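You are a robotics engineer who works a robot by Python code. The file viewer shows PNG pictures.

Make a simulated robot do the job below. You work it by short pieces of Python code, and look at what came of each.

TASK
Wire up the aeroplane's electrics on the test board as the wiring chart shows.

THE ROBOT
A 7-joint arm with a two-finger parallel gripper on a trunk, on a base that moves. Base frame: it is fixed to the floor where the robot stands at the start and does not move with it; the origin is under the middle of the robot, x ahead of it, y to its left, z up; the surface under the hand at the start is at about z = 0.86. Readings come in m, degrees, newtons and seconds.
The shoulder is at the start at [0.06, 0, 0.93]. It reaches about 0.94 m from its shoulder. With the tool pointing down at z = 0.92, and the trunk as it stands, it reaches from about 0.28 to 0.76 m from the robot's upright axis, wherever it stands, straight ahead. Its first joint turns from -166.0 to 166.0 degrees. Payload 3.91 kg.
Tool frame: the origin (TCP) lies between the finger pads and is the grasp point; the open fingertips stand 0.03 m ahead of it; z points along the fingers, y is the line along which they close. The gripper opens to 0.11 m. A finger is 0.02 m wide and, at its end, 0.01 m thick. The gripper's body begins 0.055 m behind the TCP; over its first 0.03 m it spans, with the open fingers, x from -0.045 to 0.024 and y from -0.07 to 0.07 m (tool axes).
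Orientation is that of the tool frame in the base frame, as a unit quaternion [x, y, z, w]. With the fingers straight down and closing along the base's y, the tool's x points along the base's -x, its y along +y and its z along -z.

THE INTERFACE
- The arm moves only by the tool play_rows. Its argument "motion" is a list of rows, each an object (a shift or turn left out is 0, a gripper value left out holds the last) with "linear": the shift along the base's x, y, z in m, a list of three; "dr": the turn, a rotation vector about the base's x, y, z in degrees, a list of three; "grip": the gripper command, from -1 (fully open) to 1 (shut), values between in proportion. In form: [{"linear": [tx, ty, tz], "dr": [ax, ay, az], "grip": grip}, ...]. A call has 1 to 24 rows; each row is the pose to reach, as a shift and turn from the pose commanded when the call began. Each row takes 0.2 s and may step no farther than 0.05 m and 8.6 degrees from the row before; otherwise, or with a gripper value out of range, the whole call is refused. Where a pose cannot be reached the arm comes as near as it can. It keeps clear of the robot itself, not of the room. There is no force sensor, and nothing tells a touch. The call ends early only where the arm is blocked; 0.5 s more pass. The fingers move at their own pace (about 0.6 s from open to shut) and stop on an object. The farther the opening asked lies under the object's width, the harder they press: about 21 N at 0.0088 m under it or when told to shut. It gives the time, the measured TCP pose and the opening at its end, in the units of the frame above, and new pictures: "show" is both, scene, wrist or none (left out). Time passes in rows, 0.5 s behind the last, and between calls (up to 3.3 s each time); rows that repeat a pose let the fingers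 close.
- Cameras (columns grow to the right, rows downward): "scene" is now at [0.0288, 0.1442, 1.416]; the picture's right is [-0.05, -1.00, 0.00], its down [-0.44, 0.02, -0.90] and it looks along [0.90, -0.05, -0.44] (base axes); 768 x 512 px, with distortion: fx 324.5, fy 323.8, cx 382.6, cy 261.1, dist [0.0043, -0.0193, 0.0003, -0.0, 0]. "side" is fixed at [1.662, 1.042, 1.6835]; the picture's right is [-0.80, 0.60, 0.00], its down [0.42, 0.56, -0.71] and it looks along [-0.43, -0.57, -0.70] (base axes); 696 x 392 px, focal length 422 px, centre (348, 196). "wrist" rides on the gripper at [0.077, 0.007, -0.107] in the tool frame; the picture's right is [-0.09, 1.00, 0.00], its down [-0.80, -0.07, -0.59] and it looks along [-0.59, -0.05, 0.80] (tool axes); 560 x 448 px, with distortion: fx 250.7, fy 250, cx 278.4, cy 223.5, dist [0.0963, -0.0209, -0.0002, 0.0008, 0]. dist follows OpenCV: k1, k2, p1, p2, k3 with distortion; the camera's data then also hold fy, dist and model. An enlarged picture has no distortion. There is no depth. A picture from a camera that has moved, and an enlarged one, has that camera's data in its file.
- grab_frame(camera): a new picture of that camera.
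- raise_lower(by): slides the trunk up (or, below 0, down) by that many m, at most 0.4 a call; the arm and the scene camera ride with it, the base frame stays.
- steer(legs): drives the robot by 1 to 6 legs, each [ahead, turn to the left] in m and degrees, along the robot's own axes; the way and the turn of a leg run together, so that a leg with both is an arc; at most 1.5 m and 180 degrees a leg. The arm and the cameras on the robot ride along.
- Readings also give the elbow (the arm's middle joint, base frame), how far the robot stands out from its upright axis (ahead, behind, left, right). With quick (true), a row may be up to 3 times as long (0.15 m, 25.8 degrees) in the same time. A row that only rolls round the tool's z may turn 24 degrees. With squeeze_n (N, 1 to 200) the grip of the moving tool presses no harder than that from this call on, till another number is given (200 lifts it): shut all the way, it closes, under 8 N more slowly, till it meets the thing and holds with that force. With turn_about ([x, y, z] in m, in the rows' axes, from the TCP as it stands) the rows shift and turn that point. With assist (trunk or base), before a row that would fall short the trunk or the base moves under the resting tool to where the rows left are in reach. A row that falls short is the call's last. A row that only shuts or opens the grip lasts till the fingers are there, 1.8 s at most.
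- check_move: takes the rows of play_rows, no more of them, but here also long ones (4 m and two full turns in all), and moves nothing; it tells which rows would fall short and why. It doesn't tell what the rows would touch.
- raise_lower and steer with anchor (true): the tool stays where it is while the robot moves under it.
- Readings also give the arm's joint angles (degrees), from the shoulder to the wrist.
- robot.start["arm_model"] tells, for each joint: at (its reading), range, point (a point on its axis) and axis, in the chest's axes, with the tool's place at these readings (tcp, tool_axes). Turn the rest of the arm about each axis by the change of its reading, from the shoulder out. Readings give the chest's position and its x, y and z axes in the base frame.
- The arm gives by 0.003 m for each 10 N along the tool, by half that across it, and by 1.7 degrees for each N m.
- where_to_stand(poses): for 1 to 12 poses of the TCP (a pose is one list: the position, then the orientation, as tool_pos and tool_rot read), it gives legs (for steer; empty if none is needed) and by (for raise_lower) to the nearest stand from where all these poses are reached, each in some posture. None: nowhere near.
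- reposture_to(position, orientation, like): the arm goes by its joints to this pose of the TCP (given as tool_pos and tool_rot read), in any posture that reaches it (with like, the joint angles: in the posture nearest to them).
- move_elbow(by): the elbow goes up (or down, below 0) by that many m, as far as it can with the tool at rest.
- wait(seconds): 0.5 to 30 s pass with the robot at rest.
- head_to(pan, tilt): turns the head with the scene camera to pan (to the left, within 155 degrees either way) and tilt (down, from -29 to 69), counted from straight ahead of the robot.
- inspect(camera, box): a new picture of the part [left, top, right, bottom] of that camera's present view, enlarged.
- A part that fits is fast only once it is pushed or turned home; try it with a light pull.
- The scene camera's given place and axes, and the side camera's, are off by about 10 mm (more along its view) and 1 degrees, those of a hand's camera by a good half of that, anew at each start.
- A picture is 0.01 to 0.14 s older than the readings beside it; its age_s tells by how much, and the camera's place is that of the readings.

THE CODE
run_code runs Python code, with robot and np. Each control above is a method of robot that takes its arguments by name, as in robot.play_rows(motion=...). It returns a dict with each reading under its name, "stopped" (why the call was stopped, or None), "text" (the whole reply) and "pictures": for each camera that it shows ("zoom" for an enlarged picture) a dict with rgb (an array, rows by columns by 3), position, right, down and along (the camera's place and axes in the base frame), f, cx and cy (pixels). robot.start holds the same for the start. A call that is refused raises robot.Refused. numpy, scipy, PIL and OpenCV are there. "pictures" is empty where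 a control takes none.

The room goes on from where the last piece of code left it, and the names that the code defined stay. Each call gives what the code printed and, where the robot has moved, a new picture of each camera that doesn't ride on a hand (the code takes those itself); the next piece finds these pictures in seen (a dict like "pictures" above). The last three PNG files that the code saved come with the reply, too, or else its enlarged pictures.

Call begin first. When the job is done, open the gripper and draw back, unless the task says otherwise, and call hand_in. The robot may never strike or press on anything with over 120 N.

Request:
begin()

```text
The code runs in /workdir/runs/start0.
time: 0.0
tool_pos: [0.3702, -0.3169, 0.9965]
tool_rot: [0.0, 1.0, 0.0, 0.0]
width: 0.1099
joint angles: [54.5, 10.3, 10.1, 101.9, -1.9, 67.9, -43.9]
elbow: [0.1285, -0.0814, 1.2967]
trunk travel left (down, up): [-0.375, 0.235]
robot x, y, heading: [-0.0009, -0.0018, 0.2]
stands out: [0.424, 0.25, 0.258, 0.387]
chest position: [0.0002, -0.0, 0.9291]
chest axes: [[1.0, 0.0, 0.0], [0.0, 1.0, 0.0], [0.0, 0.0, 1.0]]
head pan, tilt: [-3.1, 26.2]
at 0 s; pictures: scene, side
```

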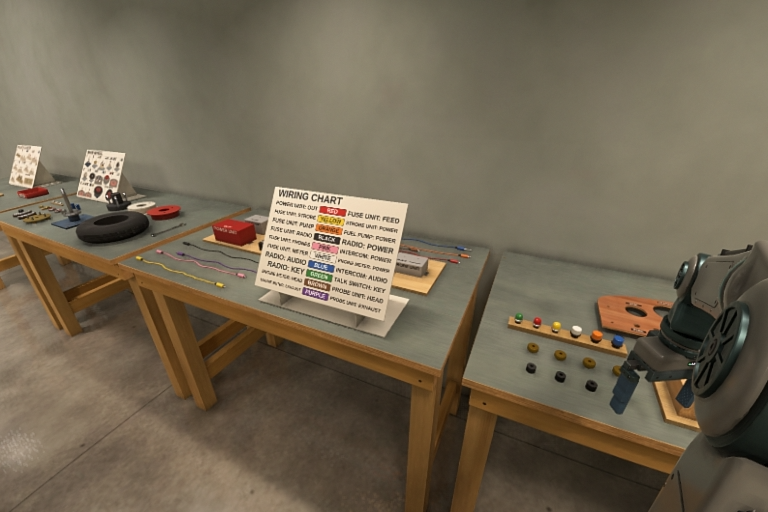

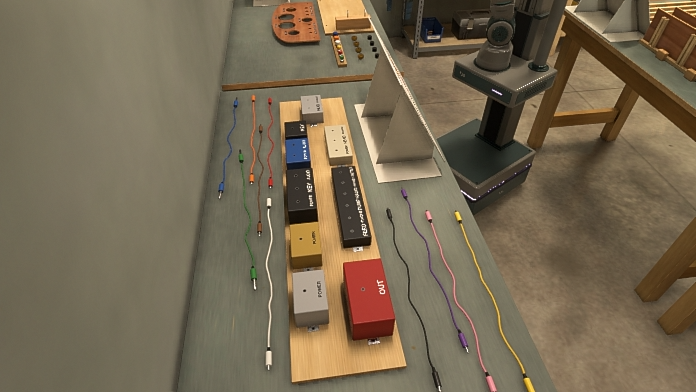

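```python
from PIL import Image
import json
print({k:(v if k!='pictures' else list(v.keys())) for k,v in robot.start.items()})
def save(p,name): Image.fromarray(p['rgb']).save(name)
r=robot.inspect(camera='scene',box=[245,175,425,335]); save(r['pictures']['zoom'],'a.png')
r=robot.inspect(camera='side',box=[200,80,460,250]); save(r['pictures']['zoom'],'b.png')
r=robot.inspect(camera='side',box=[220,190,560,392]); save(r['pictures']['zoom'],'c.png')
print(r['text'])
```

```text
{'stopped': None, 'text': 'time: 0.0\ntool_pos: [0.3702, -0.3169, 0.9965]\ntool_rot: [0.0, 1.0, 0.0, 0.0]\nwidth: 0.1099\njoint angles: [54.5, 10.3, 10.1, 101.9, -1.9, 67.9, -43.9]\nelbow: [0.1285, -0.0814, 1.2967]\ntrunk travel left (down, up): [-0.375, 0.235]\nrobot x, y, heading: [-0.0009, -0.0018, 0.2]\nstands out: [0.424, 0.25, 0.258, 0.387]\nchest position: [0.0002, -0.0, 0.9291]\nchest axes: [[1.0, 0.0, 0.0], [0.0, 1.0, 0.0], [0.0, 0.0, 1.0]]\nhead pan, tilt: [-3.1, 26.2]', 'time': 0.0, 'tool_pos': [0.3702, -0.3169, 0.9965], 'tool_rot': [0.0, 1.0, 0.0, 0.0], 'width': 0.1099, 'joint angles': [54.5, 10.3, 10.1, 101.9, -1.9, 67.9, -43.9], 'elbow': [0.1285, -0.0814, 1.2967], 'trunk travel left (down, up)': [-0.375, 0.235], 'robot x, y, heading': [-0.0009, -0.0018, 0.2], 'stands out': [0.424, 0.25, 0.258, 0.387], 'chest position': [0.0002, -0.0, 0.9291], 'chest axes': [[1.0, 0.0, 0.0], [0.0, 1.0, 0.0], [0.0, 0.0, 1.0]], 'head pan, tilt': [-3.1, 26.2], 'pictures': ['scene', 'wrist', 'side'], 'arm_model': {'at': [54.53, 10.31, 10.09, 101.92, -1.94, 67.94, -43.88], 'range': [[-164.0, 164.0], [-84.0, 118.0], [-147.0, 147.0], [2.0, 147.0], [-164.0, 164.0], [-115.0, 115.0], [-172.0, 172.0]], 'point': [[0.06, 0.0, -0.1599], [0.06, 0.0, 0.0001], [0.0718, -0.0166, 0.1122], [0.1261, -0.0813, 0.3673], [0.2103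, -0.164, 0.3602], [0.3693, -0.3169, 0.2708], [0.3693, -0.3169, 0.2008]], 'axis': [[0.0, 0.0, -1.0], [0.8144, 0.5803, 0.0], [0.1039, -0.1458, 0.9839], [0.7018, 0.7117, 0.0314], [0.6681, -0.6423, -0.3756], [0.693, 0.7209, 0.0], [0.0001, 0.0, -1.0]], 'slides': [False, False, False, False, False, False, False], 'tcp': [0.3693, -0.3169, 0.0658], 'tool_axes': [[-1.0, -0.0002, -0.0001], [-0.0002, 1.0, 0.0], [0.0001, 0.0, -1.0]]}}
1.94 times; it has an f, cx and cy of its own
at 0 s; pictures: a.png, b.png, c.png
```

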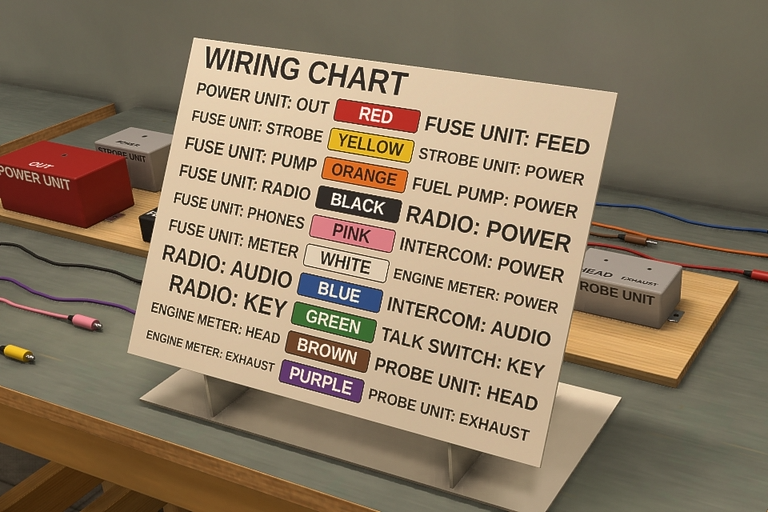

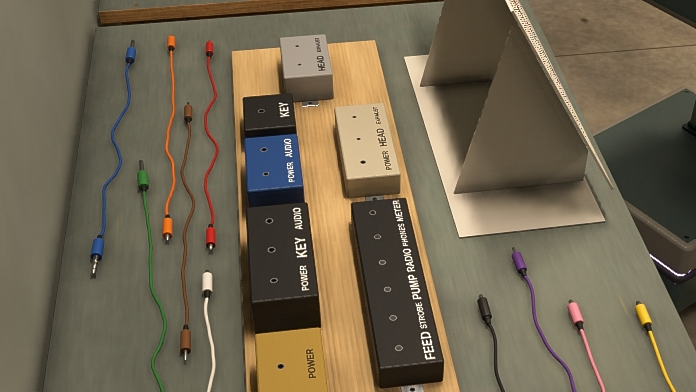

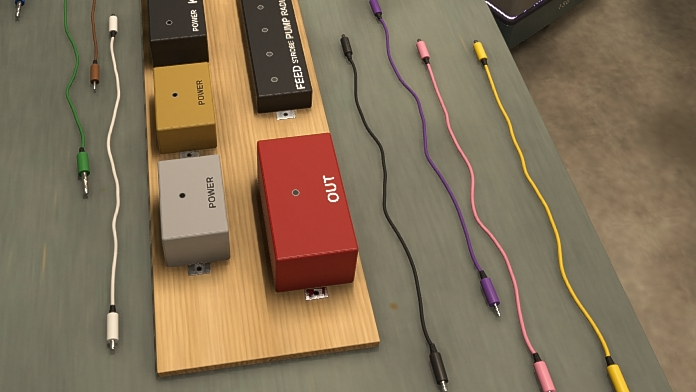

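```python
import cv2
from scipy.spatial.transform import Rotation as Rot
np.set_printoptions(precision=4,suppress=True,linewidth=160)
for k,p in robot.start['pictures'].items(): print(k,{a:b for a,b in p.items() if a!='rgb'})
def Kmat(p):
    return np.array([[p['f'],0,p['cx']],[0,p.get('fy',p['f']) or p['f'],p['cy']],[0,0,1.]])
def dist(p):
    d=p.get('dist'); return np.zeros(5) if d is None else np.array(d,float)
def Rc(p): return np.array([p['right'],p['down'],p['along']],float).T
def ray(p,uv):
    n=cv2.undistortPoints(np.array(uv,float).reshape(1,1,2),Kmat(p),dist(p)).ravel()
    d=Rc(p)@np.array([n[0],n[1],1.]); return np.array(p['position'],float),d/np.linalg.norm(d)
def onz(p,uv,z):
    o,d=ray(p,uv); return o+d*(z-o[2])/d[2]
def proj(p,X):
    X=np.atleast_2d(np.array(X,float)); c=(X-np.array(p['position']))@Rc(p)
    u,_=cv2.projectPoints(c,np.zeros(3),np.zeros(3),Kmat(p),dist(p)); return u.reshape(-1,2).squeeze()
def tri(obs):
    A=np.zeros((3,3));b=np.zeros(3);rs=[]
    for p,uv in obs:
        o,d=ray(p,uv);M=np.eye(3)-np.outer(d,d);A+=M;b+=M@o;rs.append((o,M))
    X=np.linalg.solve(A,b); return X,[round(float(np.linalg.norm(M@(X-o))),4) for o,M in rs]
S0=robot.start['pictures']['scene']; D0=robot.start['pictures']['side']
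print('purple near plug',tri([(S0,(241,275)),(D0,(404,192))]))
print('yellow',tri([(S0,(219,285)),(D0,(459,215))]))
for n,uv in dict(b1=(280,102),b2=(341,97),b3=(406,366),b4=(292,381),ch1=(377,182),ch2=(441,175),ch3=(355,105),tb1=(222,88),tb2=(172,391),tb3=(556,391),tb4=(456,180),blue1=(236,102),blue2=(221,191),white1=(269,201),white2=(269,358)).items(): print(n,onz(D0,uv,0.86))
for n,uv in dict(c1=(441,376),c2=(489,248),c3=(112,264),c4=(247,211),ch1=(385,336),ch2=(258,299),ch3=(409,300)).items(): print(n,onz(S0,uv,0.86))
save(robot.start['pictures']['wrist'],'a.png')
```

```text
scene {'position': array([0.0288, 0.1442, 1.416 ]), 'right': array([-0.0543, -0.9985,  0.    ]), 'down': array([-0.4405,  0.024 , -0.8975]), 'along': array([ 0.8961, -0.0487, -0.4411]), 'f': 324.5, 'cx': 382.6, 'cy': 261.1, 'fy': 323.8, 'dist': array([ 0.0043, -0.0193,  0.0003, -0.    ,  0.    ]), 'model': 'radial', 'age_s': 0.034}
wrist {'position': array([ 0.2912, -0.3105,  1.1022]), 'right': array([ 0.088 ,  0.9961, -0.0009]), 'down': array([ 0.8017, -0.0704,  0.5936]), 'along': array([ 0.5913, -0.0529, -0.8047]), 'f': 250.7, 'cx': 278.4, 'cy': 223.5, 'fy': 250.0, 'dist': array([ 0.0963, -0.0209, -0.0002,  0.0008,  0.    ]), 'model': 'radial', 'age_s': 0.036}
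side {'position': array([1.662 , 1.042 , 1.6835]), 'right': array([-0.7993,  0.6009,  0.    ]), 'down': array([ 0.4221,  0.5615, -0.7117]), 'along': array([-0.4277, -0.5689, -0.7025]), 'f': 422.2, 'cx': 348.0, 'cy': 196.0, 'age_s': 0.053}
purple near plug (array([1.0416, 0.5314, 0.8994]), [0.0465, 0.0465])
yellow (array([0.9796, 0.6242, 0.8768]), [0.0064, 0.0064])
b1 [ 1.0672 -0.1548  0.86  ]
b2 [ 0.8726 -0.0504  0.86  ]
b3 [1.356  0.8253 0.86  ]
b4 [1.551  0.7152 0.86  ]
ch1 [1.0596 0.3794 0.86  ]
ch2 [0.8908 0.4686 0.86  ]
ch3 [0.8643 0.0222 0.86  ]
tb1 [ 1.1918 -0.3692  0.86  ]
tb2 [1.7422 0.5948 0.86  ]
tb3 [1.1617 1.0312 0.86  ]
tb4 [0.8719 0.5099 0.86  ]
blue1 [ 1.1933 -0.2496  0.86  ]
blue2 [1.4339 0.1447 0.86  ]
white1 [1.3456 0.2605 0.86  ]
white2 [1.5639 0.6487 0.86  ]
c1 [ 0.5633 -0.0167  0.86  ]
c2 [ 1.2597 -0.3737  0.86  ]
c3 [1.1901 1.122  0.86  ]
c4 [1.8448 0.8155 0.86  ]
ch1 [0.7093 0.1009 0.86  ]
ch2 [0.9099 0.4877 0.86  ]
ch3 [0.8784 0.0155 0.86  ]
at 0 s; pictures: a.png
```

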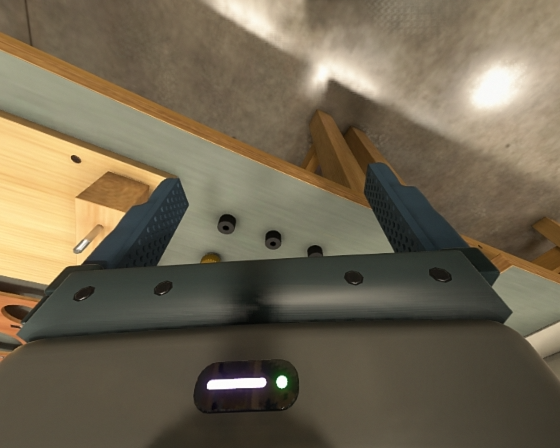

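```python
import time
r=robot.head_to(pan=45,tilt=45); save(r['pictures']['scene'],'a.png'); P45=r['pictures']['scene']
r=robot.head_to(pan=120,tilt=45); save(r['pictures']['scene'],'b.png'); P120=r['pictures']['scene']
r=robot.inspect(camera='side',box=[400,0,620,220]); save(r['pictures']['zoom'],'c.png')
r=robot.head_to(pan=0,tilt=60)
print(r['text'])
```

```text
time: 5.8
tool_pos: [0.3702, -0.3169, 0.9965]
tool_rot: [0.0, 1.0, 0.0, 0.0]
width: 0.1099
joint angles: [54.5, 10.3, 10.1, 101.9, -1.9, 67.9, -43.9]
elbow: [0.1285, -0.0814, 1.2967]
trunk travel left (down, up): [-0.375, 0.235]
robot x, y, heading: [-0.0009, -0.0018, 0.2]
stands out: [0.424, 0.25, 0.258, 0.387]
chest position: [0.0002, -0.0, 0.9291]
chest axes: [[1.0, 0.0, 0.0], [0.0, 1.0, 0.0], [0.0, 0.0, 1.0]]
head pan, tilt: [0.1, 60.0]
at 6 s; pictures: scene, side, a.png, b.png, c.png
```

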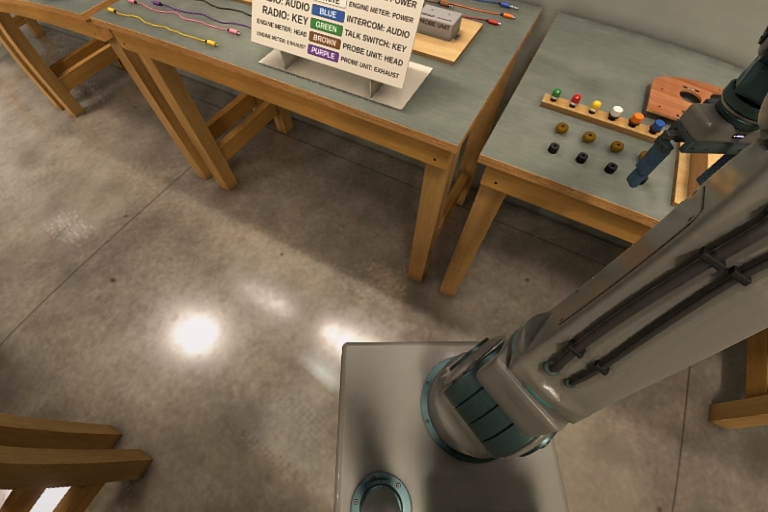

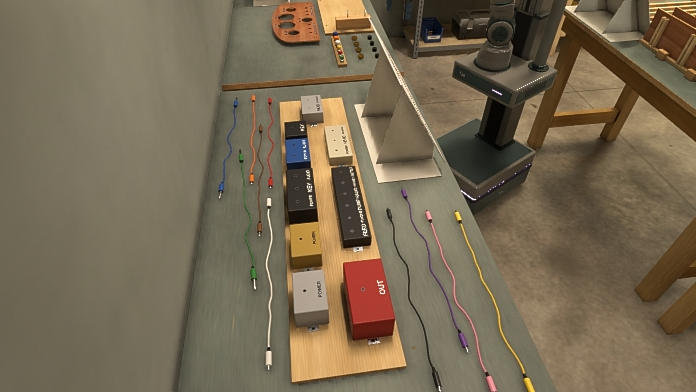

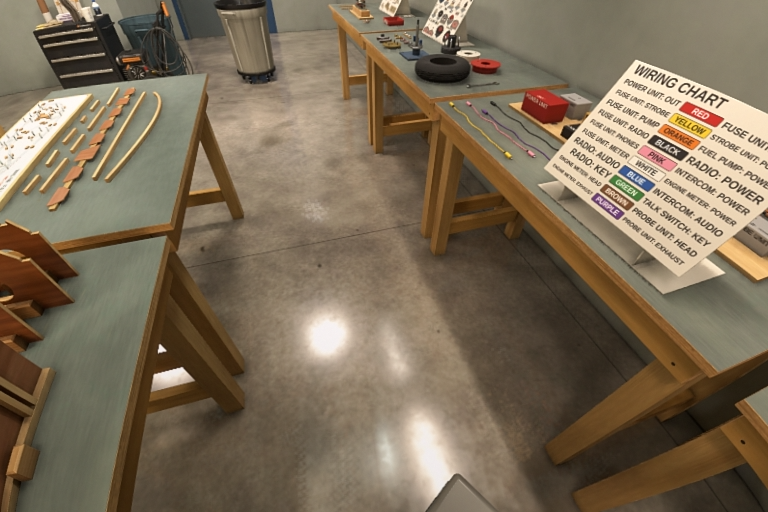

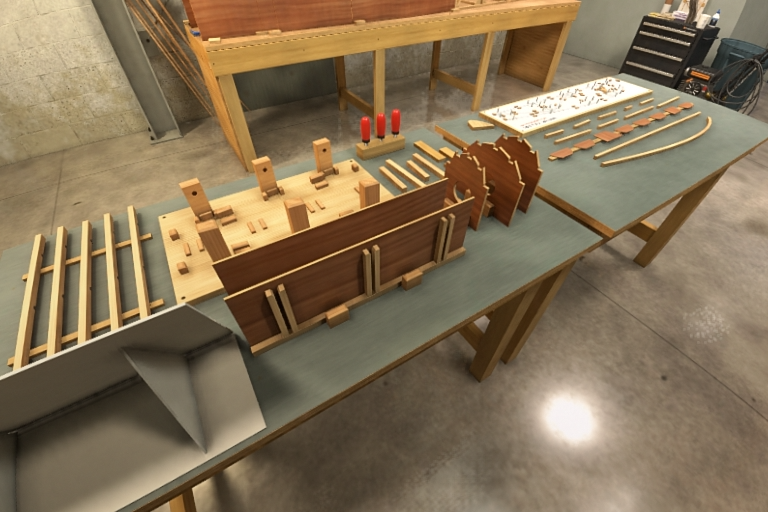

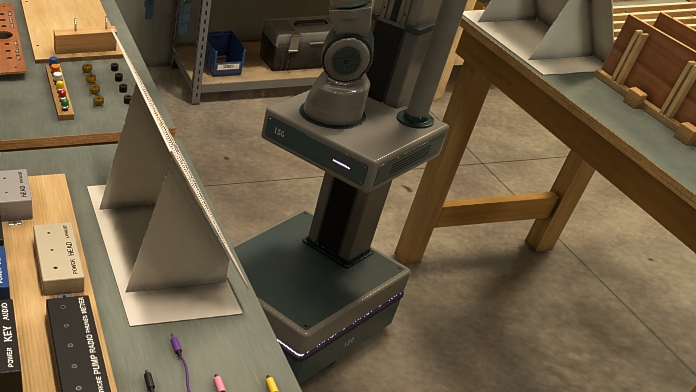

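```python
Sd=seen['scene']; 
O=np.array([0.5633,-0.0167,0]); PSI=np.radians(-28.8)
def RT(): return Rot.from_euler('z',PSI).as_matrix()
def toT(X): return (np.array(X,float)-O)@RT()
def frT(X): return np.array(X,float)@RT().T+O
print('robot',toT([0,0,0]))
for uv in [(205,73),(168,237),(112,511)]: print('opp table',toT(onz(P45,uv,0.86)))
for uv in [(602,238),(266,432),(767,128)]: print('opp table',toT(onz(P120,uv,0.86)))
for uv in [(436,104),(706,385),(570,90)]: print('our table',toT(onz(P45,uv,0.86)))
for uv in [(459,146),(91,19),(543,9)]: print('our table',toT(onz(Sd,uv,0.86)))
for uv in [(417,281),(229,189),(447,295),(286,133)]: print('feet',toT(onz(Sd,uv,0)))
for uv in [(440,254),(557,463),(592,511)]: print('feet',toT(onz(P45,uv,0)))
for n,uv in dict(b1=(280,102),b2=(341,97),b3=(406,366),b4=(292,381),ch1=(377,182),ch2=(441,175),ch3=(355,105),tb1=(222,88),tb2=(172,391),tb3=(556,391),tb4=(456,180),blue1=(236,102),blue2=(221,191),white1=(269,201),white2=(269,358),gr1=(241,155),gr2=(253,273),ye1=(459,215),ye2=(528,382)).items(): print(n,toT(onz(D0,uv,0.865)))
print('chart top L',[toT(tri([(S0,(275,187)),(P45,(639,60))])[0])])
Z=r=None
for uv in [(342,343),(335,510),(565,510)]: print('platform',onz(Sd,uv,0.77),onz(Sd,uv,0.72))
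print(tri([(Sd,(343,343)),(D0,(515,91))]))
for uv in [(515,91),(454,61),(557,69)]: print(onz(D0,uv,0.72))
```

```text
robot [-0.5017 -0.2567  0.    ]
opp table [-1.0007  2.11    0.86  ]
opp table [-0.955   0.6566  0.86  ]
opp table [-0.9391  0.0818  0.86  ]
opp table [-0.9551  0.6602  0.86  ]
opp table [-0.9477 -0.1796  0.86  ]
opp table [-1.0045  1.9674  0.86  ]
our table [0.0315 1.3088 0.86  ]
our table [-0.0311 -0.005   0.86  ]
our table [0.7381 1.3103 0.86  ]
our table [0.023  0.0084 0.86  ]
our table [0.0288 1.3264 0.86  ]
our table [0.7824 0.0164 0.86  ]
feet [0.0967 0.0613 0.    ]
feet [0.1067 1.2273 0.    ]
feet [ 0.0985 -0.0898  0.    ]
feet [0.6358 1.2368 0.    ]
feet [0.1261 1.2144 0.    ]
feet [0.0969 0.0492 0.    ]
feet [ 0.1217 -0.1139  0.    ]
b1 [0.5078 0.1298 0.865 ]
b2 [0.2883 0.1276 0.865 ]
b3 [0.29   1.1218 0.865 ]
b4 [0.5126 1.1192 0.865 ]
ch1 [0.2454 0.5915 0.865 ]
ch2 [0.0556 0.5884 0.865 ]
ch3 [0.2462 0.1869 0.865 ]
tb1 [0.719  0.0028 0.865 ]
tb2 [0.7368 1.1059 0.865 ]
tb3 [0.0222 1.2081 0.865 ]
tb4 [0.0193 0.6153 0.865 ]
blue1 [0.663  0.1076 0.865 ]
blue2 [0.6837 0.5663 0.865 ]
white1 [0.5514 0.6249 0.865 ]
white2 [0.5557 1.0676 0.865 ]
gr1 [0.6343 0.4129 0.865 ]
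gr2 [0.5906 0.8576 0.865 ]
ye1 [0.0555 0.7483 0.865 ]
ye2 [0.0669 1.1849 0.865 ]
chart top L [array([0.0887, 0.4967, 1.2167])]
platform [0.1656 0.225  0.77  ] [0.1798 0.2313 0.72  ]
platform [-0.0815  0.2195  0.77  ] [-0.0882  0.2254  0.72  ]
platform [-0.0831 -0.1182  0.77  ] [-0.0899 -0.1409  0.72  ]
(array([0.1703, 0.22  , 0.7613]), [0.0048, 0.0048])
[0.1057 0.1787 0.72  ]
[ 0.1134 -0.1703  0.72  ]
[-0.2127  0.1733  0.72  ]
at 6 s; pictures: none, as the robot has not moved
```

```python
AM=robot.start['arm_model']; Q0=np.array(AM['at']); JP=np.array(AM['point']); JA=np.array(AM['axis']); JA=JA/np.linalg.norm(JA,axis=1)[:,None]
JR=np.array(AM['range']); TCP0=np.array(AM['tcp']); TA0=np.array(AM['tool_axes']).T
def rodr(a,t):
    K=np.array([[0,-a[2],a[1]],[a[2],0,-a[0]],[-a[1],a[0],0]]); return np.eye(3)+np.sin(t)*K+(1-np.cos(t))*K@K
def fk(q):
    R=np.eye(3);t=np.zeros(3);pts=[];axs=[]
    for i in range(7):
        pts.append(R@JP[i]+t);axs.append(R@JA[i])
        Ri=rodr(JA[i],np.radians(q[i]-Q0[i])); t=t+R@(JP[i]-Ri@JP[i]); R=R@Ri
    return R@TCP0+t,R@TA0,np.array(pts),np.array(axs)
print(fk(np.zeros(7)))
LAST=None
def st(r,pr=True):
    global LAST; LAST=r
    if pr: print('t',r['time'],'stop',r['stopped'],'T',toT(r['tool_pos']),'w',r['width'],'q',r['joint angles'],'base',toT([*r['robot x, y, heading'][:2],0])[:2],round(r['robot x, y, heading'][2]-np.degrees(PSI),1),'chest z',r['chest position'][2],'elb',toT(r['elbow']))
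    return r
st(robot.raise_lower(by=0.2))
r=st(robot.reposture_to(position=[0.36,-0.05,1.36],orientation=[0,1,0,0]))
print(r['text'])
```

```text
(array([ 0.06  , -0.    ,  0.9351]), array([[ 1.    ,  0.    , -0.0001],
       [-0.    ,  1.    ,  0.    ],
       [ 0.0001, -0.    ,  1.    ]]), array([[ 0.06  ,  0.    , -0.1599],
       [ 0.06  ,  0.    ,  0.0001],
       [ 0.06  , -0.    ,  0.114 ],
       [ 0.0978,  0.    ,  0.3801],
       [ 0.06  ,  0.    ,  0.4921],
       [ 0.06  , -0.    ,  0.7301],
       [ 0.06  , -0.    ,  0.8001]]), array([[ 0.    ,  0.    , -1.    ],
       [-0.    ,  1.    ,  0.    ],
       [ 0.    ,  0.    ,  1.    ],
       [-0.    ,  1.    ,  0.    ],
       [-0.    , -0.0001,  1.    ],
       [ 0.    ,  1.    ,  0.    ],
       [-0.0001,  0.    ,  1.    ]]))
t 8.5 stop None T [-0.0252 -0.3581  1.1942] w 0.1099 q [54.4, 10.3, 9.9, 101.9, -1.9, 67.9, -43.9] base [-0.5016 -0.2587] 29.0 chest z 1.1293 elb [-0.3513 -0.2682  1.4956]
t 10.3 stop None T [-0.1627 -0.127   1.3604] w 0.1099 q [38.0, -13.5, 21.9, 99.0, 5.1, 93.5, -16.4] base [-0.5016 -0.2587] 29.0 chest z 1.1277 elb [-0.5007 -0.2049  1.5072]
time: 10.3
tool_pos: [0.3596, -0.0496, 1.3604]
tool_rot: [0.0, 1.0, 0.0, 0.001]
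width: 0.1099
joint angles: [38.0, -13.5, 21.9, 99.0, 5.1, 93.5, -16.4]
elbow: [0.0258, 0.045, 1.5072]
trunk travel left (down, up): [-0.575, 0.035]
robot x, y, heading: [-0.0009, -0.0018, 0.2]
stands out: [0.408, 0.25, 0.258, 0.258]
chest position: [-0.0002, -0.0006, 1.1277]
chest axes: [[1.0, 0.0, 0.0001], [0.0, 1.0, -0.0002], [-0.0001, 0.0002, 1.0]]
head pan, tilt: [0.1, 60.0]
at 10 s; pictures: scene, side
```

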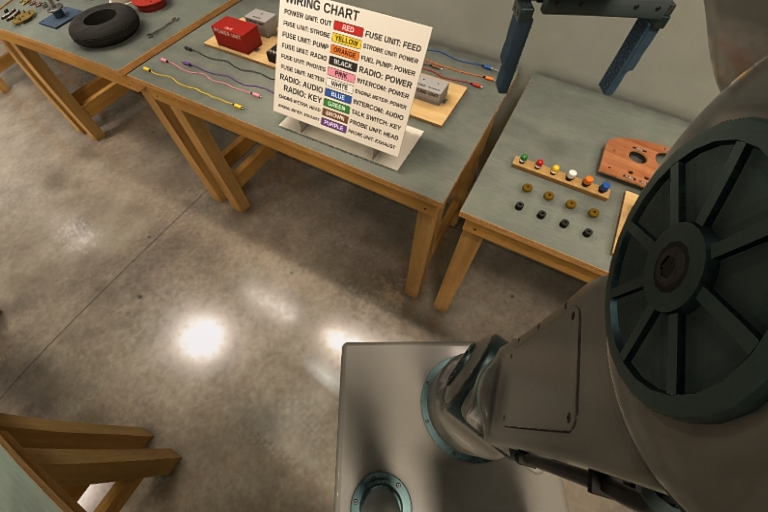

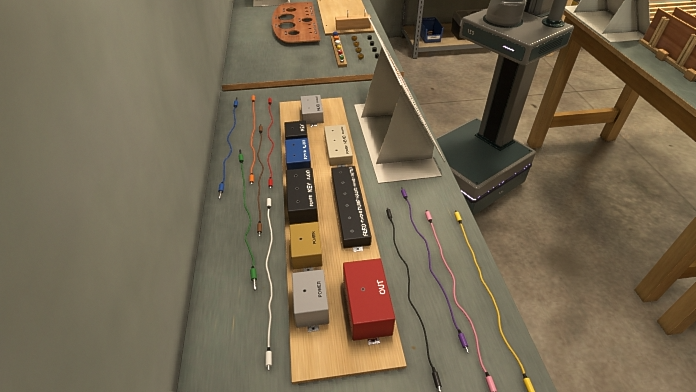

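```python
def bpose():
    x,y,h=LAST['robot x, y, heading']; p=toT([x,y,0]); return p[0],p[1],h-np.degrees(PSI)
st(robot.steer(legs=[[0,58]]))
st(robot.steer(legs=[[1.08,0]]))
u,v,h=bpose()
st(robot.steer(legs=[[0,-h]]))
r=st(robot.head_to(pan=0,tilt=50))
```

```text
t 13.3 stop None T [-0.4331  0.0997  1.3605] w 0.1099 q [38.0, -13.5, 21.9, 99.0, 5.1, 93.5, -16.4] base [-0.4976 -0.2534] 87.1 chest z 1.1277 elb [-0.545  -0.2276  1.5053]
t 18.9 stop None T [-0.3743  1.1823  1.3599] w 0.1099 q [38.0, -13.5, 21.9, 99.0, 5.1, 93.5, -16.4] base [-0.4447  0.825 ] 87.0 chest z 1.1284 elb [-0.4878  0.8527  1.5063]
t 22.9 stop None T [-0.0834  0.7759  1.3595] w 0.1099 q [38.0, -13.5, 21.8, 99.0, 5.1, 93.5, -16.5] base [-0.4437  0.8295] 0.1 chest z 1.1284 elb [-0.4218  0.8739  1.508 ]
t 24.0 stop None T [-0.0833  0.7764  1.3595] w 0.1099 q [38.0, -13.5, 21.8, 99.0, 5.1, 93.5, -16.5] base [-0.4437  0.8295] 0.2 chest z 1.1284 elb [-0.4218  0.8739  1.508 ]
at 24 s; pictures: scene, side
```

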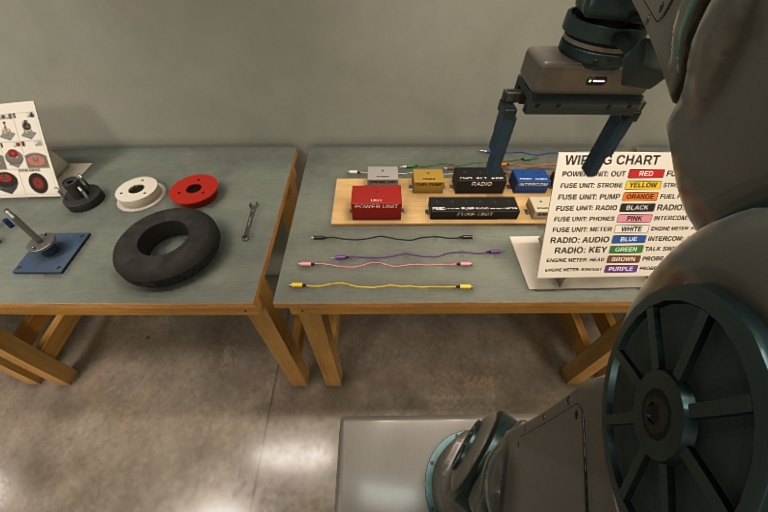

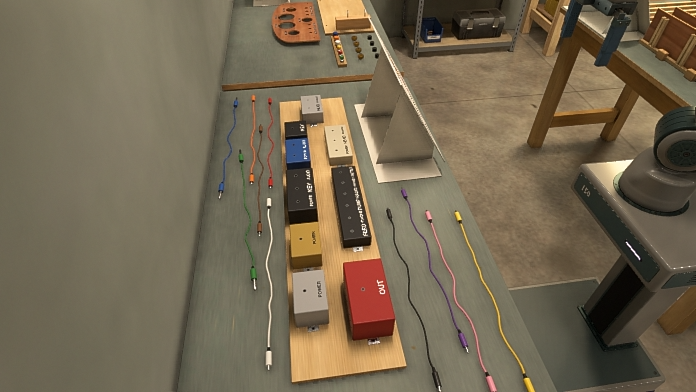

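```python
S1=seen['scene']; D1=seen['side']
for uv in [(273,305),(620,302),(309,146),(500,146)]: print('edge',toT(onz(S1,uv,0.86)))
for uv in [(330,385),(570,382)]: print('feet',toT(onz(S1,uv,0)))
print('plat',toT(onz(S1,(341,418),0.96)))
def zoom(cam,box,name=None):
    p=robot.inspect(camera=cam,box=[float(b) for b in box])['pictures']['zoom']
    if name: save(p,name)
    return p
Za=zoom('scene',[330,140,460,230],'a.png'); Zb=zoom('scene',[440,140,570,230],'b.png'); Zc=zoom('side',[480,140,696,392],'c.png')
print(Zc['rgb'].shape,{a:b for a,b in Zc.items() if a!='rgb'})
```

```text
edge [0.0177 1.2582 0.86  ]
edge [0.0262 0.3574 0.86  ]
edge [0.7826 1.2767 0.86  ]
edge [0.7827 0.4945 0.86  ]
feet [0.1114 1.2276 0.    ]
feet [0.124  0.0707 0.    ]
plat [-0.2785  1.0489  0.96  ]
(392, 696, 3) {'position': array([1.662 , 1.042 , 1.6835]), 'right': array([-0.7993,  0.6009,  0.    ]), 'down': array([ 0.4221,  0.5615, -0.7117]), 'along': array([-0.4277, -0.5689, -0.7025]), 'f': 656.7, 'cx': 154.7, 'cy': 87.1, 'age_s': 0.099}
at 24 s; pictures: a.png, b.png, c.png
```

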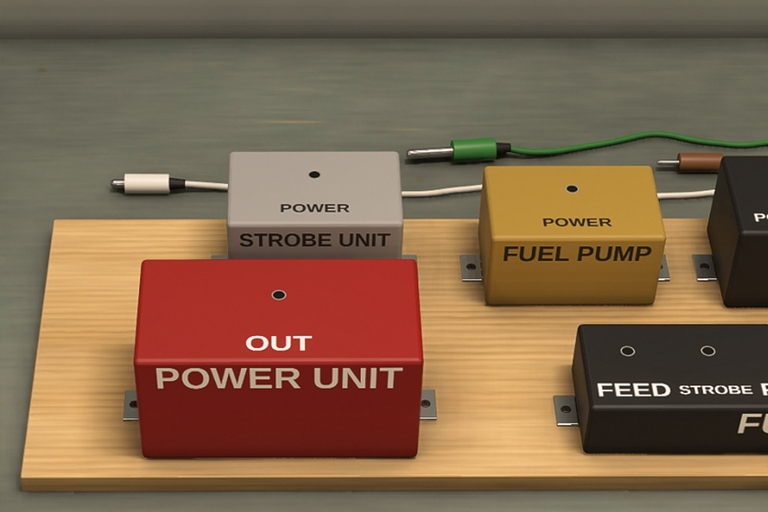

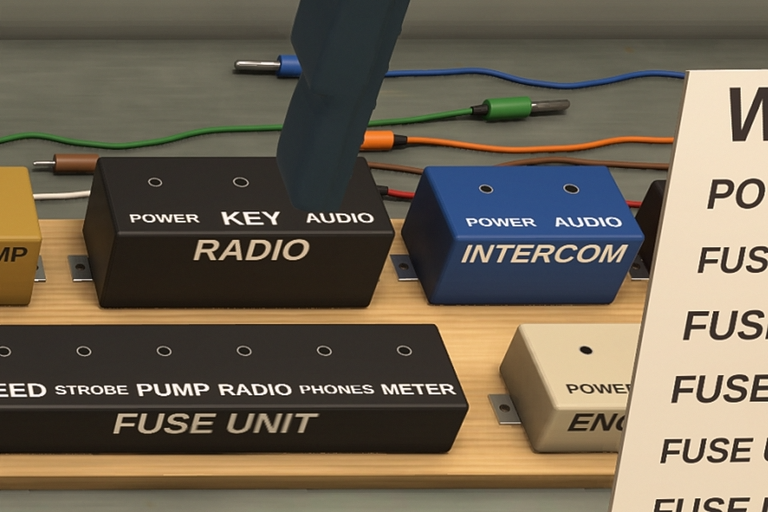

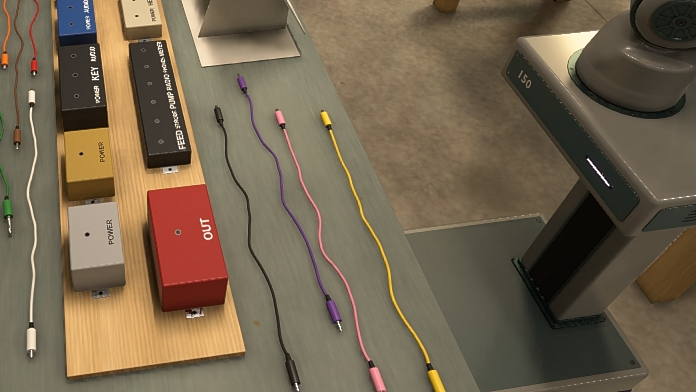

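```python
Zd=zoom('side',[270,80,400,170],'a.png'); Ze=zoom('side',[270,160,400,250],'b.png')
print('OUT',toT(tri([(Za,(279,295)),(Zc,(178,232))])[0]),tri([(Za,(279,295)),(Zc,(178,232))])[1])
print('strobe',toT(tri([(Za,(314,174)),(Zc,(87,234))])[0]))
print('pump',toT(tri([(Za,(572,188)),(Zc,(82,153))])[0]))
print('feed',toT(tri([(Za,(627,351)),(Zc,(162,137))])[0]))
X=tri([(S1,(341,418)),(Zc,(655,204))]); print('plat top',toT(X[0]),X[1])
for z in [0.9,0.88,0.86,0.84]: print(z,proj(Zc,[X[0][0],X[0][1],z]))
print('base corner',toT(onz(Zc,(543,213),0.25)),toT(onz(Zc,(647,368),0.25)))
def Rq(Rm): return Rot.from_matrix(Rm).as_quat().tolist()
def toolR(zT,xT):
    z=np.array(zT,float);z/=np.linalg.norm(z);x=np.array(xT,float);x=x-z*(x@z);x/=np.linalg.norm(x)
    return RT()@np.array([x,np.cross(z,x),z]).T
r=st(robot.reposture_to(position=frT([-0.02,0.95,1.33]).tolist(),orientation=Rq(toolR([0,0,-1],[0,-1,0]))))
robot.head_to(pan=0,tilt=25)
Zh=zoom('scene',[234,130,534,420],'c.png')
```

```text
OUT [0.3568 0.9946 0.9574] [0.001, 0.001]
strobe [0.4734 0.9766 0.9521]
pump [0.4721 0.8287 0.9417]
feed [0.3486 0.8059 0.9264]
plat top [-0.2777  1.0468  0.961 ] [0.0022, 0.0022]
0.9 [633.0756 230.7868]
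0.88 [625.8256 238.6921]
0.86 [618.7921 246.3614]
0.84 [611.9654 253.805 ]
base corner [-0.6869  0.6239  0.25  ] [-0.6866  1.0285  0.25  ]
t 26.6 stop None T [-0.019   0.95    1.3299] w 0.1099 q [2.7, -0.7, 21.4, 92.5, 0.2, 88.2, -71.2] base [-0.4437  0.8295] 0.2 chest z 1.1284 elb [-0.3525  0.8371  1.5071]
at 28 s; pictures: scene, side, a.png, b.png, c.png
```

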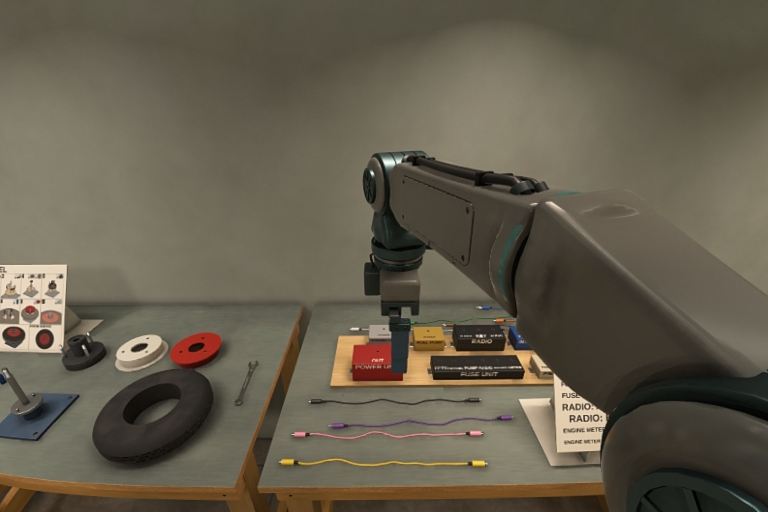

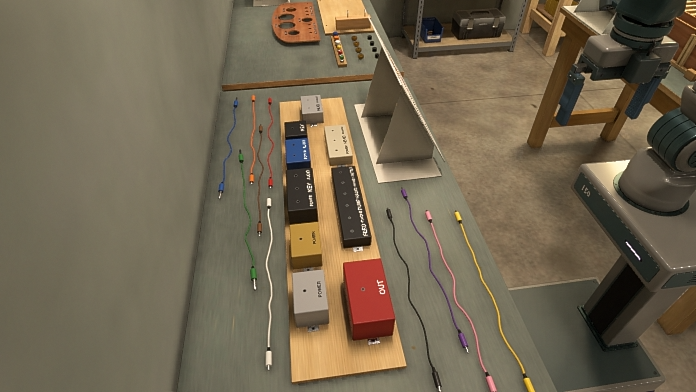

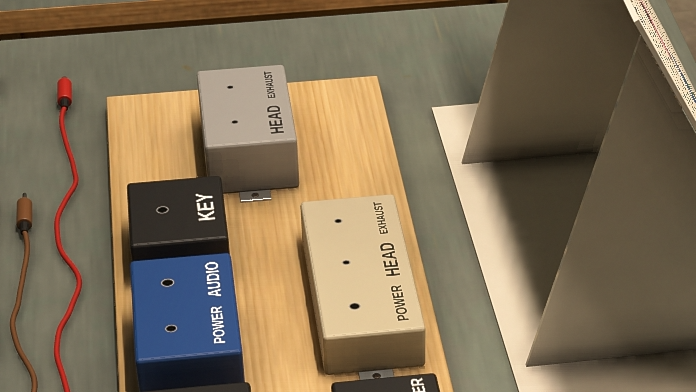

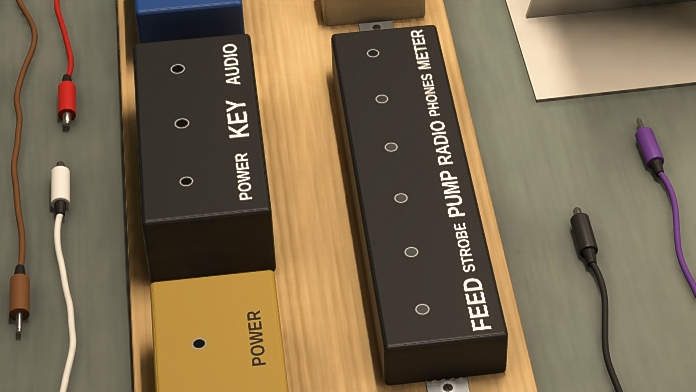

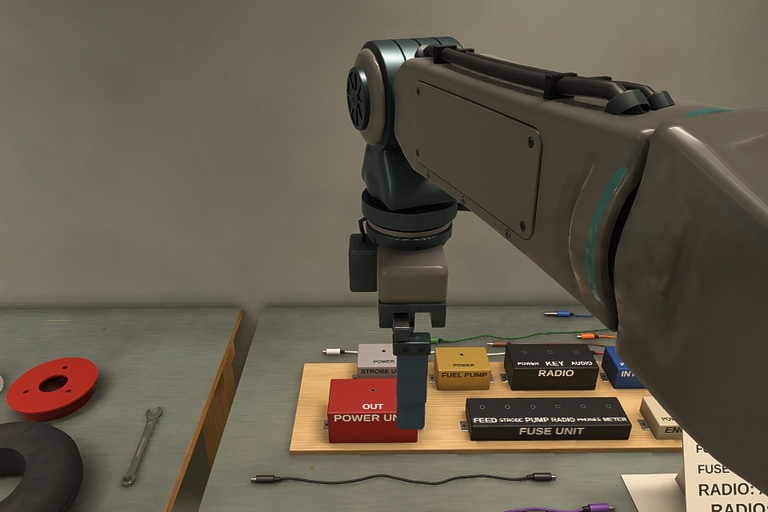

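```python
for uv in [(511,261),(553,329),(603,324)]: print('col foot',toT(onz(Zc,uv,0.25))-[-0.4437,0.8295,0])
st(robot.raise_lower(by=0.034))
st(robot.steer(legs=[[0.2,0]]))
robot.head_to(pan=0,tilt=62)
Zc2=zoom('side',[440,170,696,392],'a.png')
```

```text
col foot [-0.0874 -0.0863  0.25  ]
col foot [-0.091   0.0887  0.25  ]
col foot [-0.2104  0.0939  0.25  ]
t 28.9 stop None T [-0.0205  0.9499  1.3626] w 0.1099 q [2.6, -0.7, 21.3, 92.6, 0.1, 88.1, -71.2] base [-0.4437  0.8295] 0.2 chest z 1.1618 elb [-0.3558  0.8382  1.5423]
t 30.8 stop None T [0.1809 0.9495 1.3642] w 0.1099 q [2.6, -0.7, 21.3, 92.5, 0.1, 88.2, -71.2] base [-0.2484  0.8271] -0.6 chest z 1.1619 elb [-0.1497  0.8365  1.5456]
at 32 s; pictures: scene, side, a.png
```

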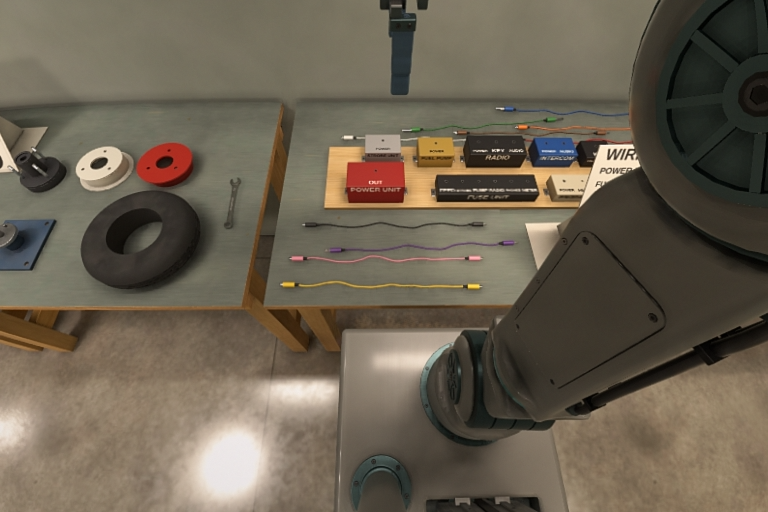

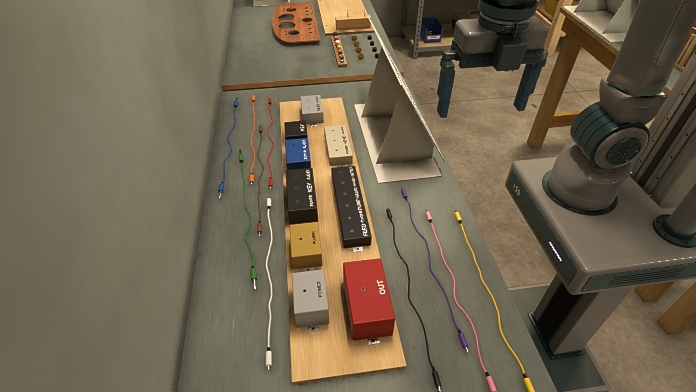

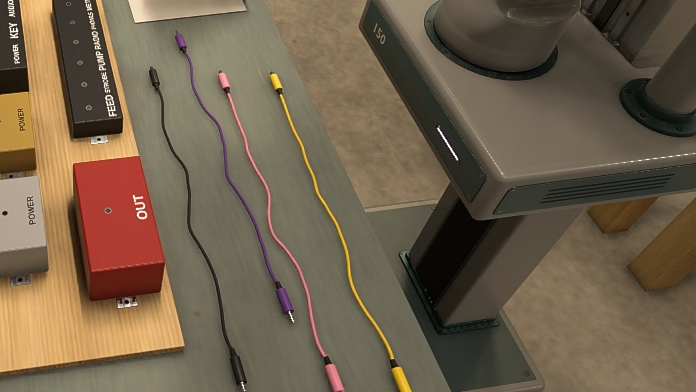

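```python
S2=seen['scene']
X=tri([(S2,(343,330)),(Zc2,(497,181))]); print('plat top',toT(X[0]),X[1])
for z in [0.93,0.91,0.89]: print(z,proj(Zc2,[X[0][0],X[0][1],z]))
CMD={'p':None,'R':None}
def sync():
    CMD['p']=np.array(LAST['tool_pos']);CMD['R']=Rot.from_quat(LAST['tool_rot']).as_matrix()
sync()
def chest(r=None):
    r=r or LAST; return np.array(r['chest position']),np.array(r['chest axes']).T
def ik(p,R,q0,ch=None,it=200):
    cp,cR=ch or chest(); pt=cR.T@(p-cp); Rt=cR.T@R; q=np.array(q0,float)
    for k in range(it):
        P,Rm,pts,ax=fk(q); e=np.r_[pt-P,0.3*Rot.from_matrix(Rt@Rm.T).as_rotvec()]
        if np.linalg.norm(e)<2e-4: return q,True
        J=np.vstack([np.cross(ax,P-pts).T,0.3*ax.T])
        n=np.linalg.norm(e); e=e*min(1,0.06/n)
        dq=J.T@np.linalg.solve(J@J.T+1e-4*np.eye(6),e)
        q=np.clip(q+np.degrees(dq),JR[:,0]+1,JR[:,1]-1)
    return q,False
def repos(pT,R,like=None):
    p=frT(pT); kw={} if like is None else {'like':[float(a) for a in like]}
    r=st(robot.reposture_to(position=p.tolist(),orientation=Rq(R),**kw)); CMD['p']=p;CMD['R']=R; return r
def mkrows(ways,step=0.03,ang=6.0,p0=None,R0=None):
    p=CMD['p'] if p0 is None else p0; R=CMD['R'] if R0 is None else R0; out=[]
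    for p1,R1 in ways:
        rv=Rot.from_matrix(R1@R.T).as_rotvec()
        n=max(1,int(np.ceil(np.linalg.norm(p1-p)/step-1e-6)),int(np.ceil(np.degrees(np.linalg.norm(rv))/ang-1e-6)))
        for i in range(1,n+1): out.append((p+(p1-p)*i/n,Rot.from_rotvec(rv*i/n).as_matrix()@R))
        p,R=p1,R1
    return out
def play(poses,grip=None,pr=True,**kw):
    for i in range(0,len(poses),24):
        ch=poses[i:i+24]; rows=[]
        for p,R in ch:
            row={'linear':(p-CMD['p']).tolist(),'dr':np.degrees(Rot.from_matrix(R@CMD['R'].T).as_rotvec()).tolist()}
            if grip is not None: row['grip']=float(grip)
            rows.append(row)
        r=st(robot.play_rows(motion=rows,**kw),False)
        err=np.linalg.norm(np.array(r['tool_pos'])-ch[-1][0])
        if r['stopped'] or err>0.012:
            print('!!!',r['text']); sync(); raise RuntimeError('move fell short')
        CMD['p'],CMD['R']=ch[-1]
    if pr: st(r)
    return r
def go(pT=None,R=None,step=0.03,ang=6.0,**kw):
    p=CMD['p'] if pT is None else frT(pT); R=CMD['R'] if R is None else R
    return play(mkrows([(p,R)],step,ang),**kw)
def grab(cam,name=None):
    p=robot.grab_frame(camera=cam)['pictures'][cam]
    if name: save(p,name)
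    return p
go([0.30,0.88,1.16],toolR([0,0,-1],[-1,0,0]) )
W=grab('wrist','a.png')
```

```text
plat top [-0.074   1.0466  0.9956] [0.0034, 0.0034]
0.93 [477.7394 215.6428]
0.91 [471.4534 224.93  ]
0.89 [465.3637 233.9271]
t 35.8 stop None T [0.2994 0.8804 1.159 ] w 0.1099 q [0.6, 20.1, 9.1, 100.1, -3.6, 60.3, 9.8] base [-0.2483  0.8271] -0.6 chest z 1.1619 elb [-0.0184  0.8282  1.5049]
at 36 s; pictures: scene, side, a.png
```

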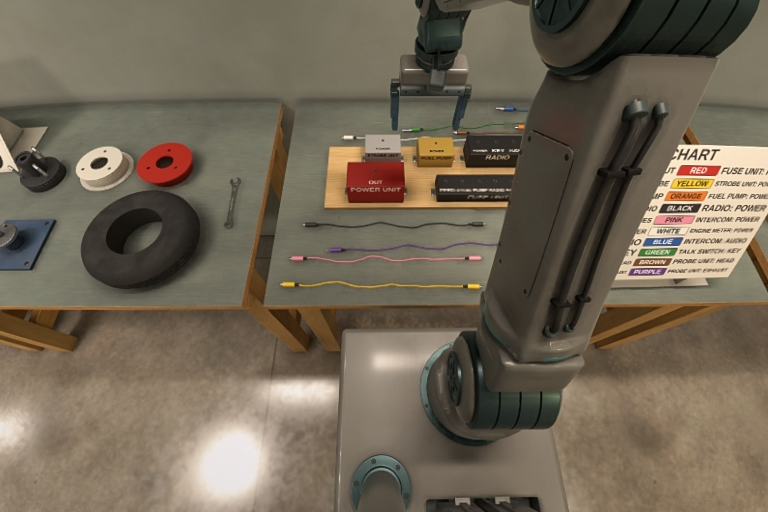

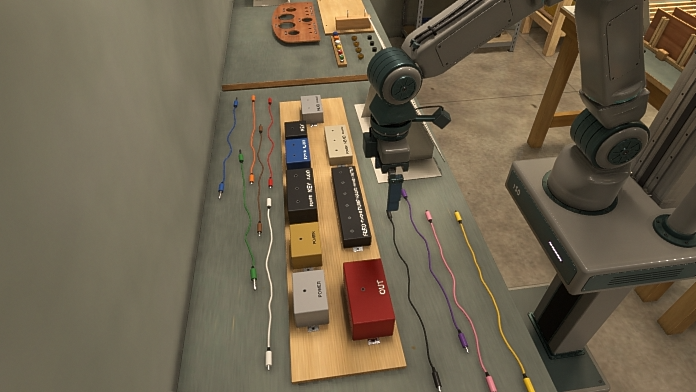

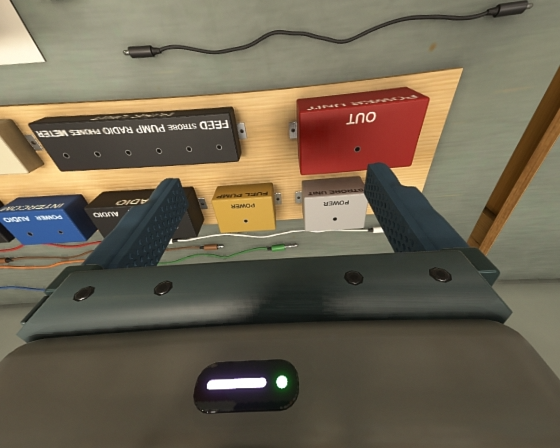

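```python
r=play([(CMD['p'],CMD['R'])]*4,grip=1)
go([0.25,0.95,1.25],toolR([0,0,-1],[-1,0,0]))
go(None,toolR([0,-1,-1.0],[-1,0,0]))
Zs=zoom('side',[330,20,560,200])
def T2W(x): return CMD['p']+np.array(x,float)@CMD['R'].T
def draw(p,pts,name,col=(255,0,0),rad=2,im=None):
    im=p['rgb'].copy() if im is None else im
    for u in np.atleast_2d(proj(p,pts)):
        if np.all(np.abs(u)<5000): cv2.circle(im,(int(round(u[0]*16)),int(round(u[1]*16))),rad*16,col,1,cv2.LINE_AA,4)
    if name: Image.fromarray(im).save(name)
    return im
g=[[x,0,z] for x in np.arange(-0.06,0.141,0.02) for z in np.arange(-0.23,0.031,0.02)]
im=draw(Zs,T2W(g),None,(255,255,0),1); draw(Zs,T2W([[0,0,0],[0.077,0.007,-0.107],[0,0,0.03]]),'a.png',(255,0,0),3,im)
W=grab('wrist','b.png')
```

```text
t 37.3 stop None T [0.2997 0.88   1.1594] w 0.0 q [0.6, 20.0, 9.1, 100.1, -3.6, 60.3, 9.8] base [-0.2483  0.8271] -0.6 chest z 1.1619 elb [-0.0184  0.8282  1.5049]
t 38.8 stop None T [0.2489 0.9501 1.2508] w 0.0 q [-5.7, 10.8, 12.2, 97.6, -2.5, 71.9, 18.5] base [-0.2483  0.8271] -0.6 chest z 1.1619 elb [-0.0803  0.8423  1.5311]
t 40.8 stop None T [0.2514 0.9495 1.2504] w 0.0 q [-23.9, 21.8, 10.5, 92.2, -39.5, 95.1, 41.3] base [-0.2483  0.8271] -0.6 chest z 1.1619 elb [-0.0235  0.9024  1.5037]
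at 41 s; pictures: scene, side, a.png, b.png
```

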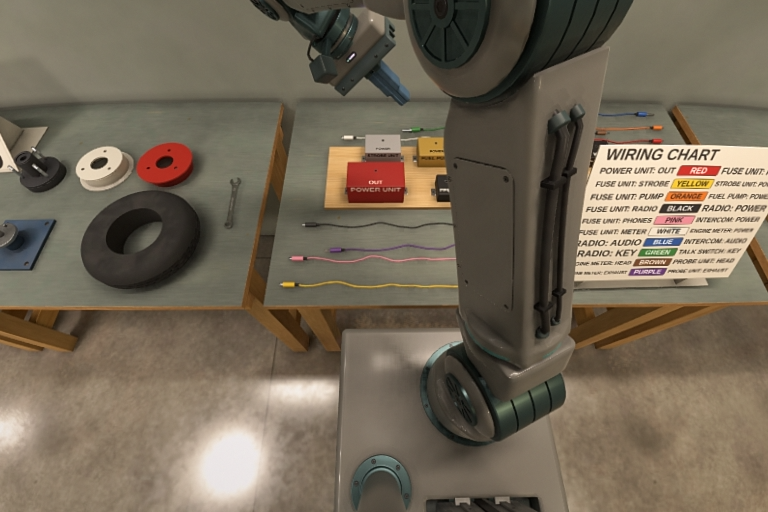

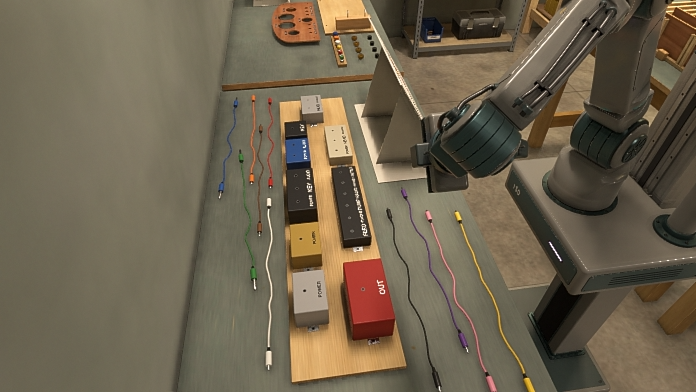

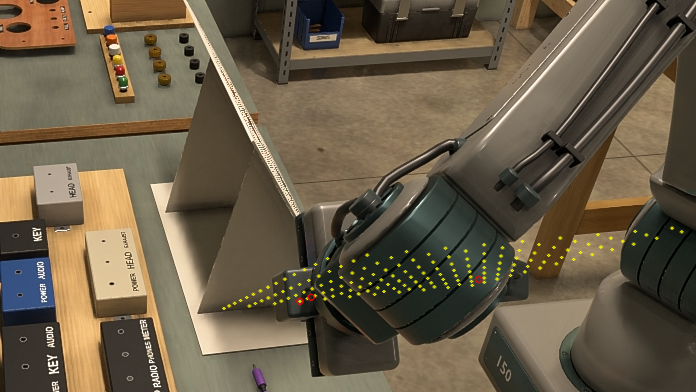

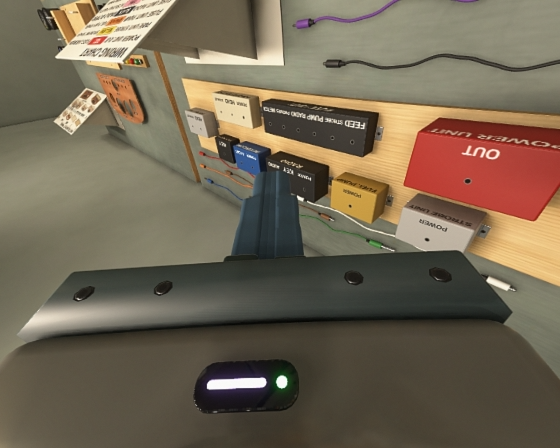

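```python
go([0.27,1.0,1.2],toolR([0,1,-1.0],[-1,0,0]))
c=proj(D0,T2W([0.02,0,-0.09])); Zs=zoom('side',[c[0]-130,c[1]-85,c[0]+130,c[1]+85])
im=draw(Zs,T2W(g),None,(255,255,0),1); draw(Zs,T2W([[0,0,0],[0.077,0.007,-0.107],[0,0,0.03]]),None,(255,0,0),3,im)
Image.fromarray(im).resize((1392,784),Image.LANCZOS).save('a.png')
```

```text
t 44.2 stop None T [0.2701 0.9995 1.1999] w 0.0 q [13.4, 17.8, 20.4, 108.2, 46.5, 59.6, -20.5] base [-0.2483  0.8271] -0.6 chest z 1.1619 elb [-0.0341  0.805   1.511 ]
at 44 s; pictures: scene, side, a.png
```

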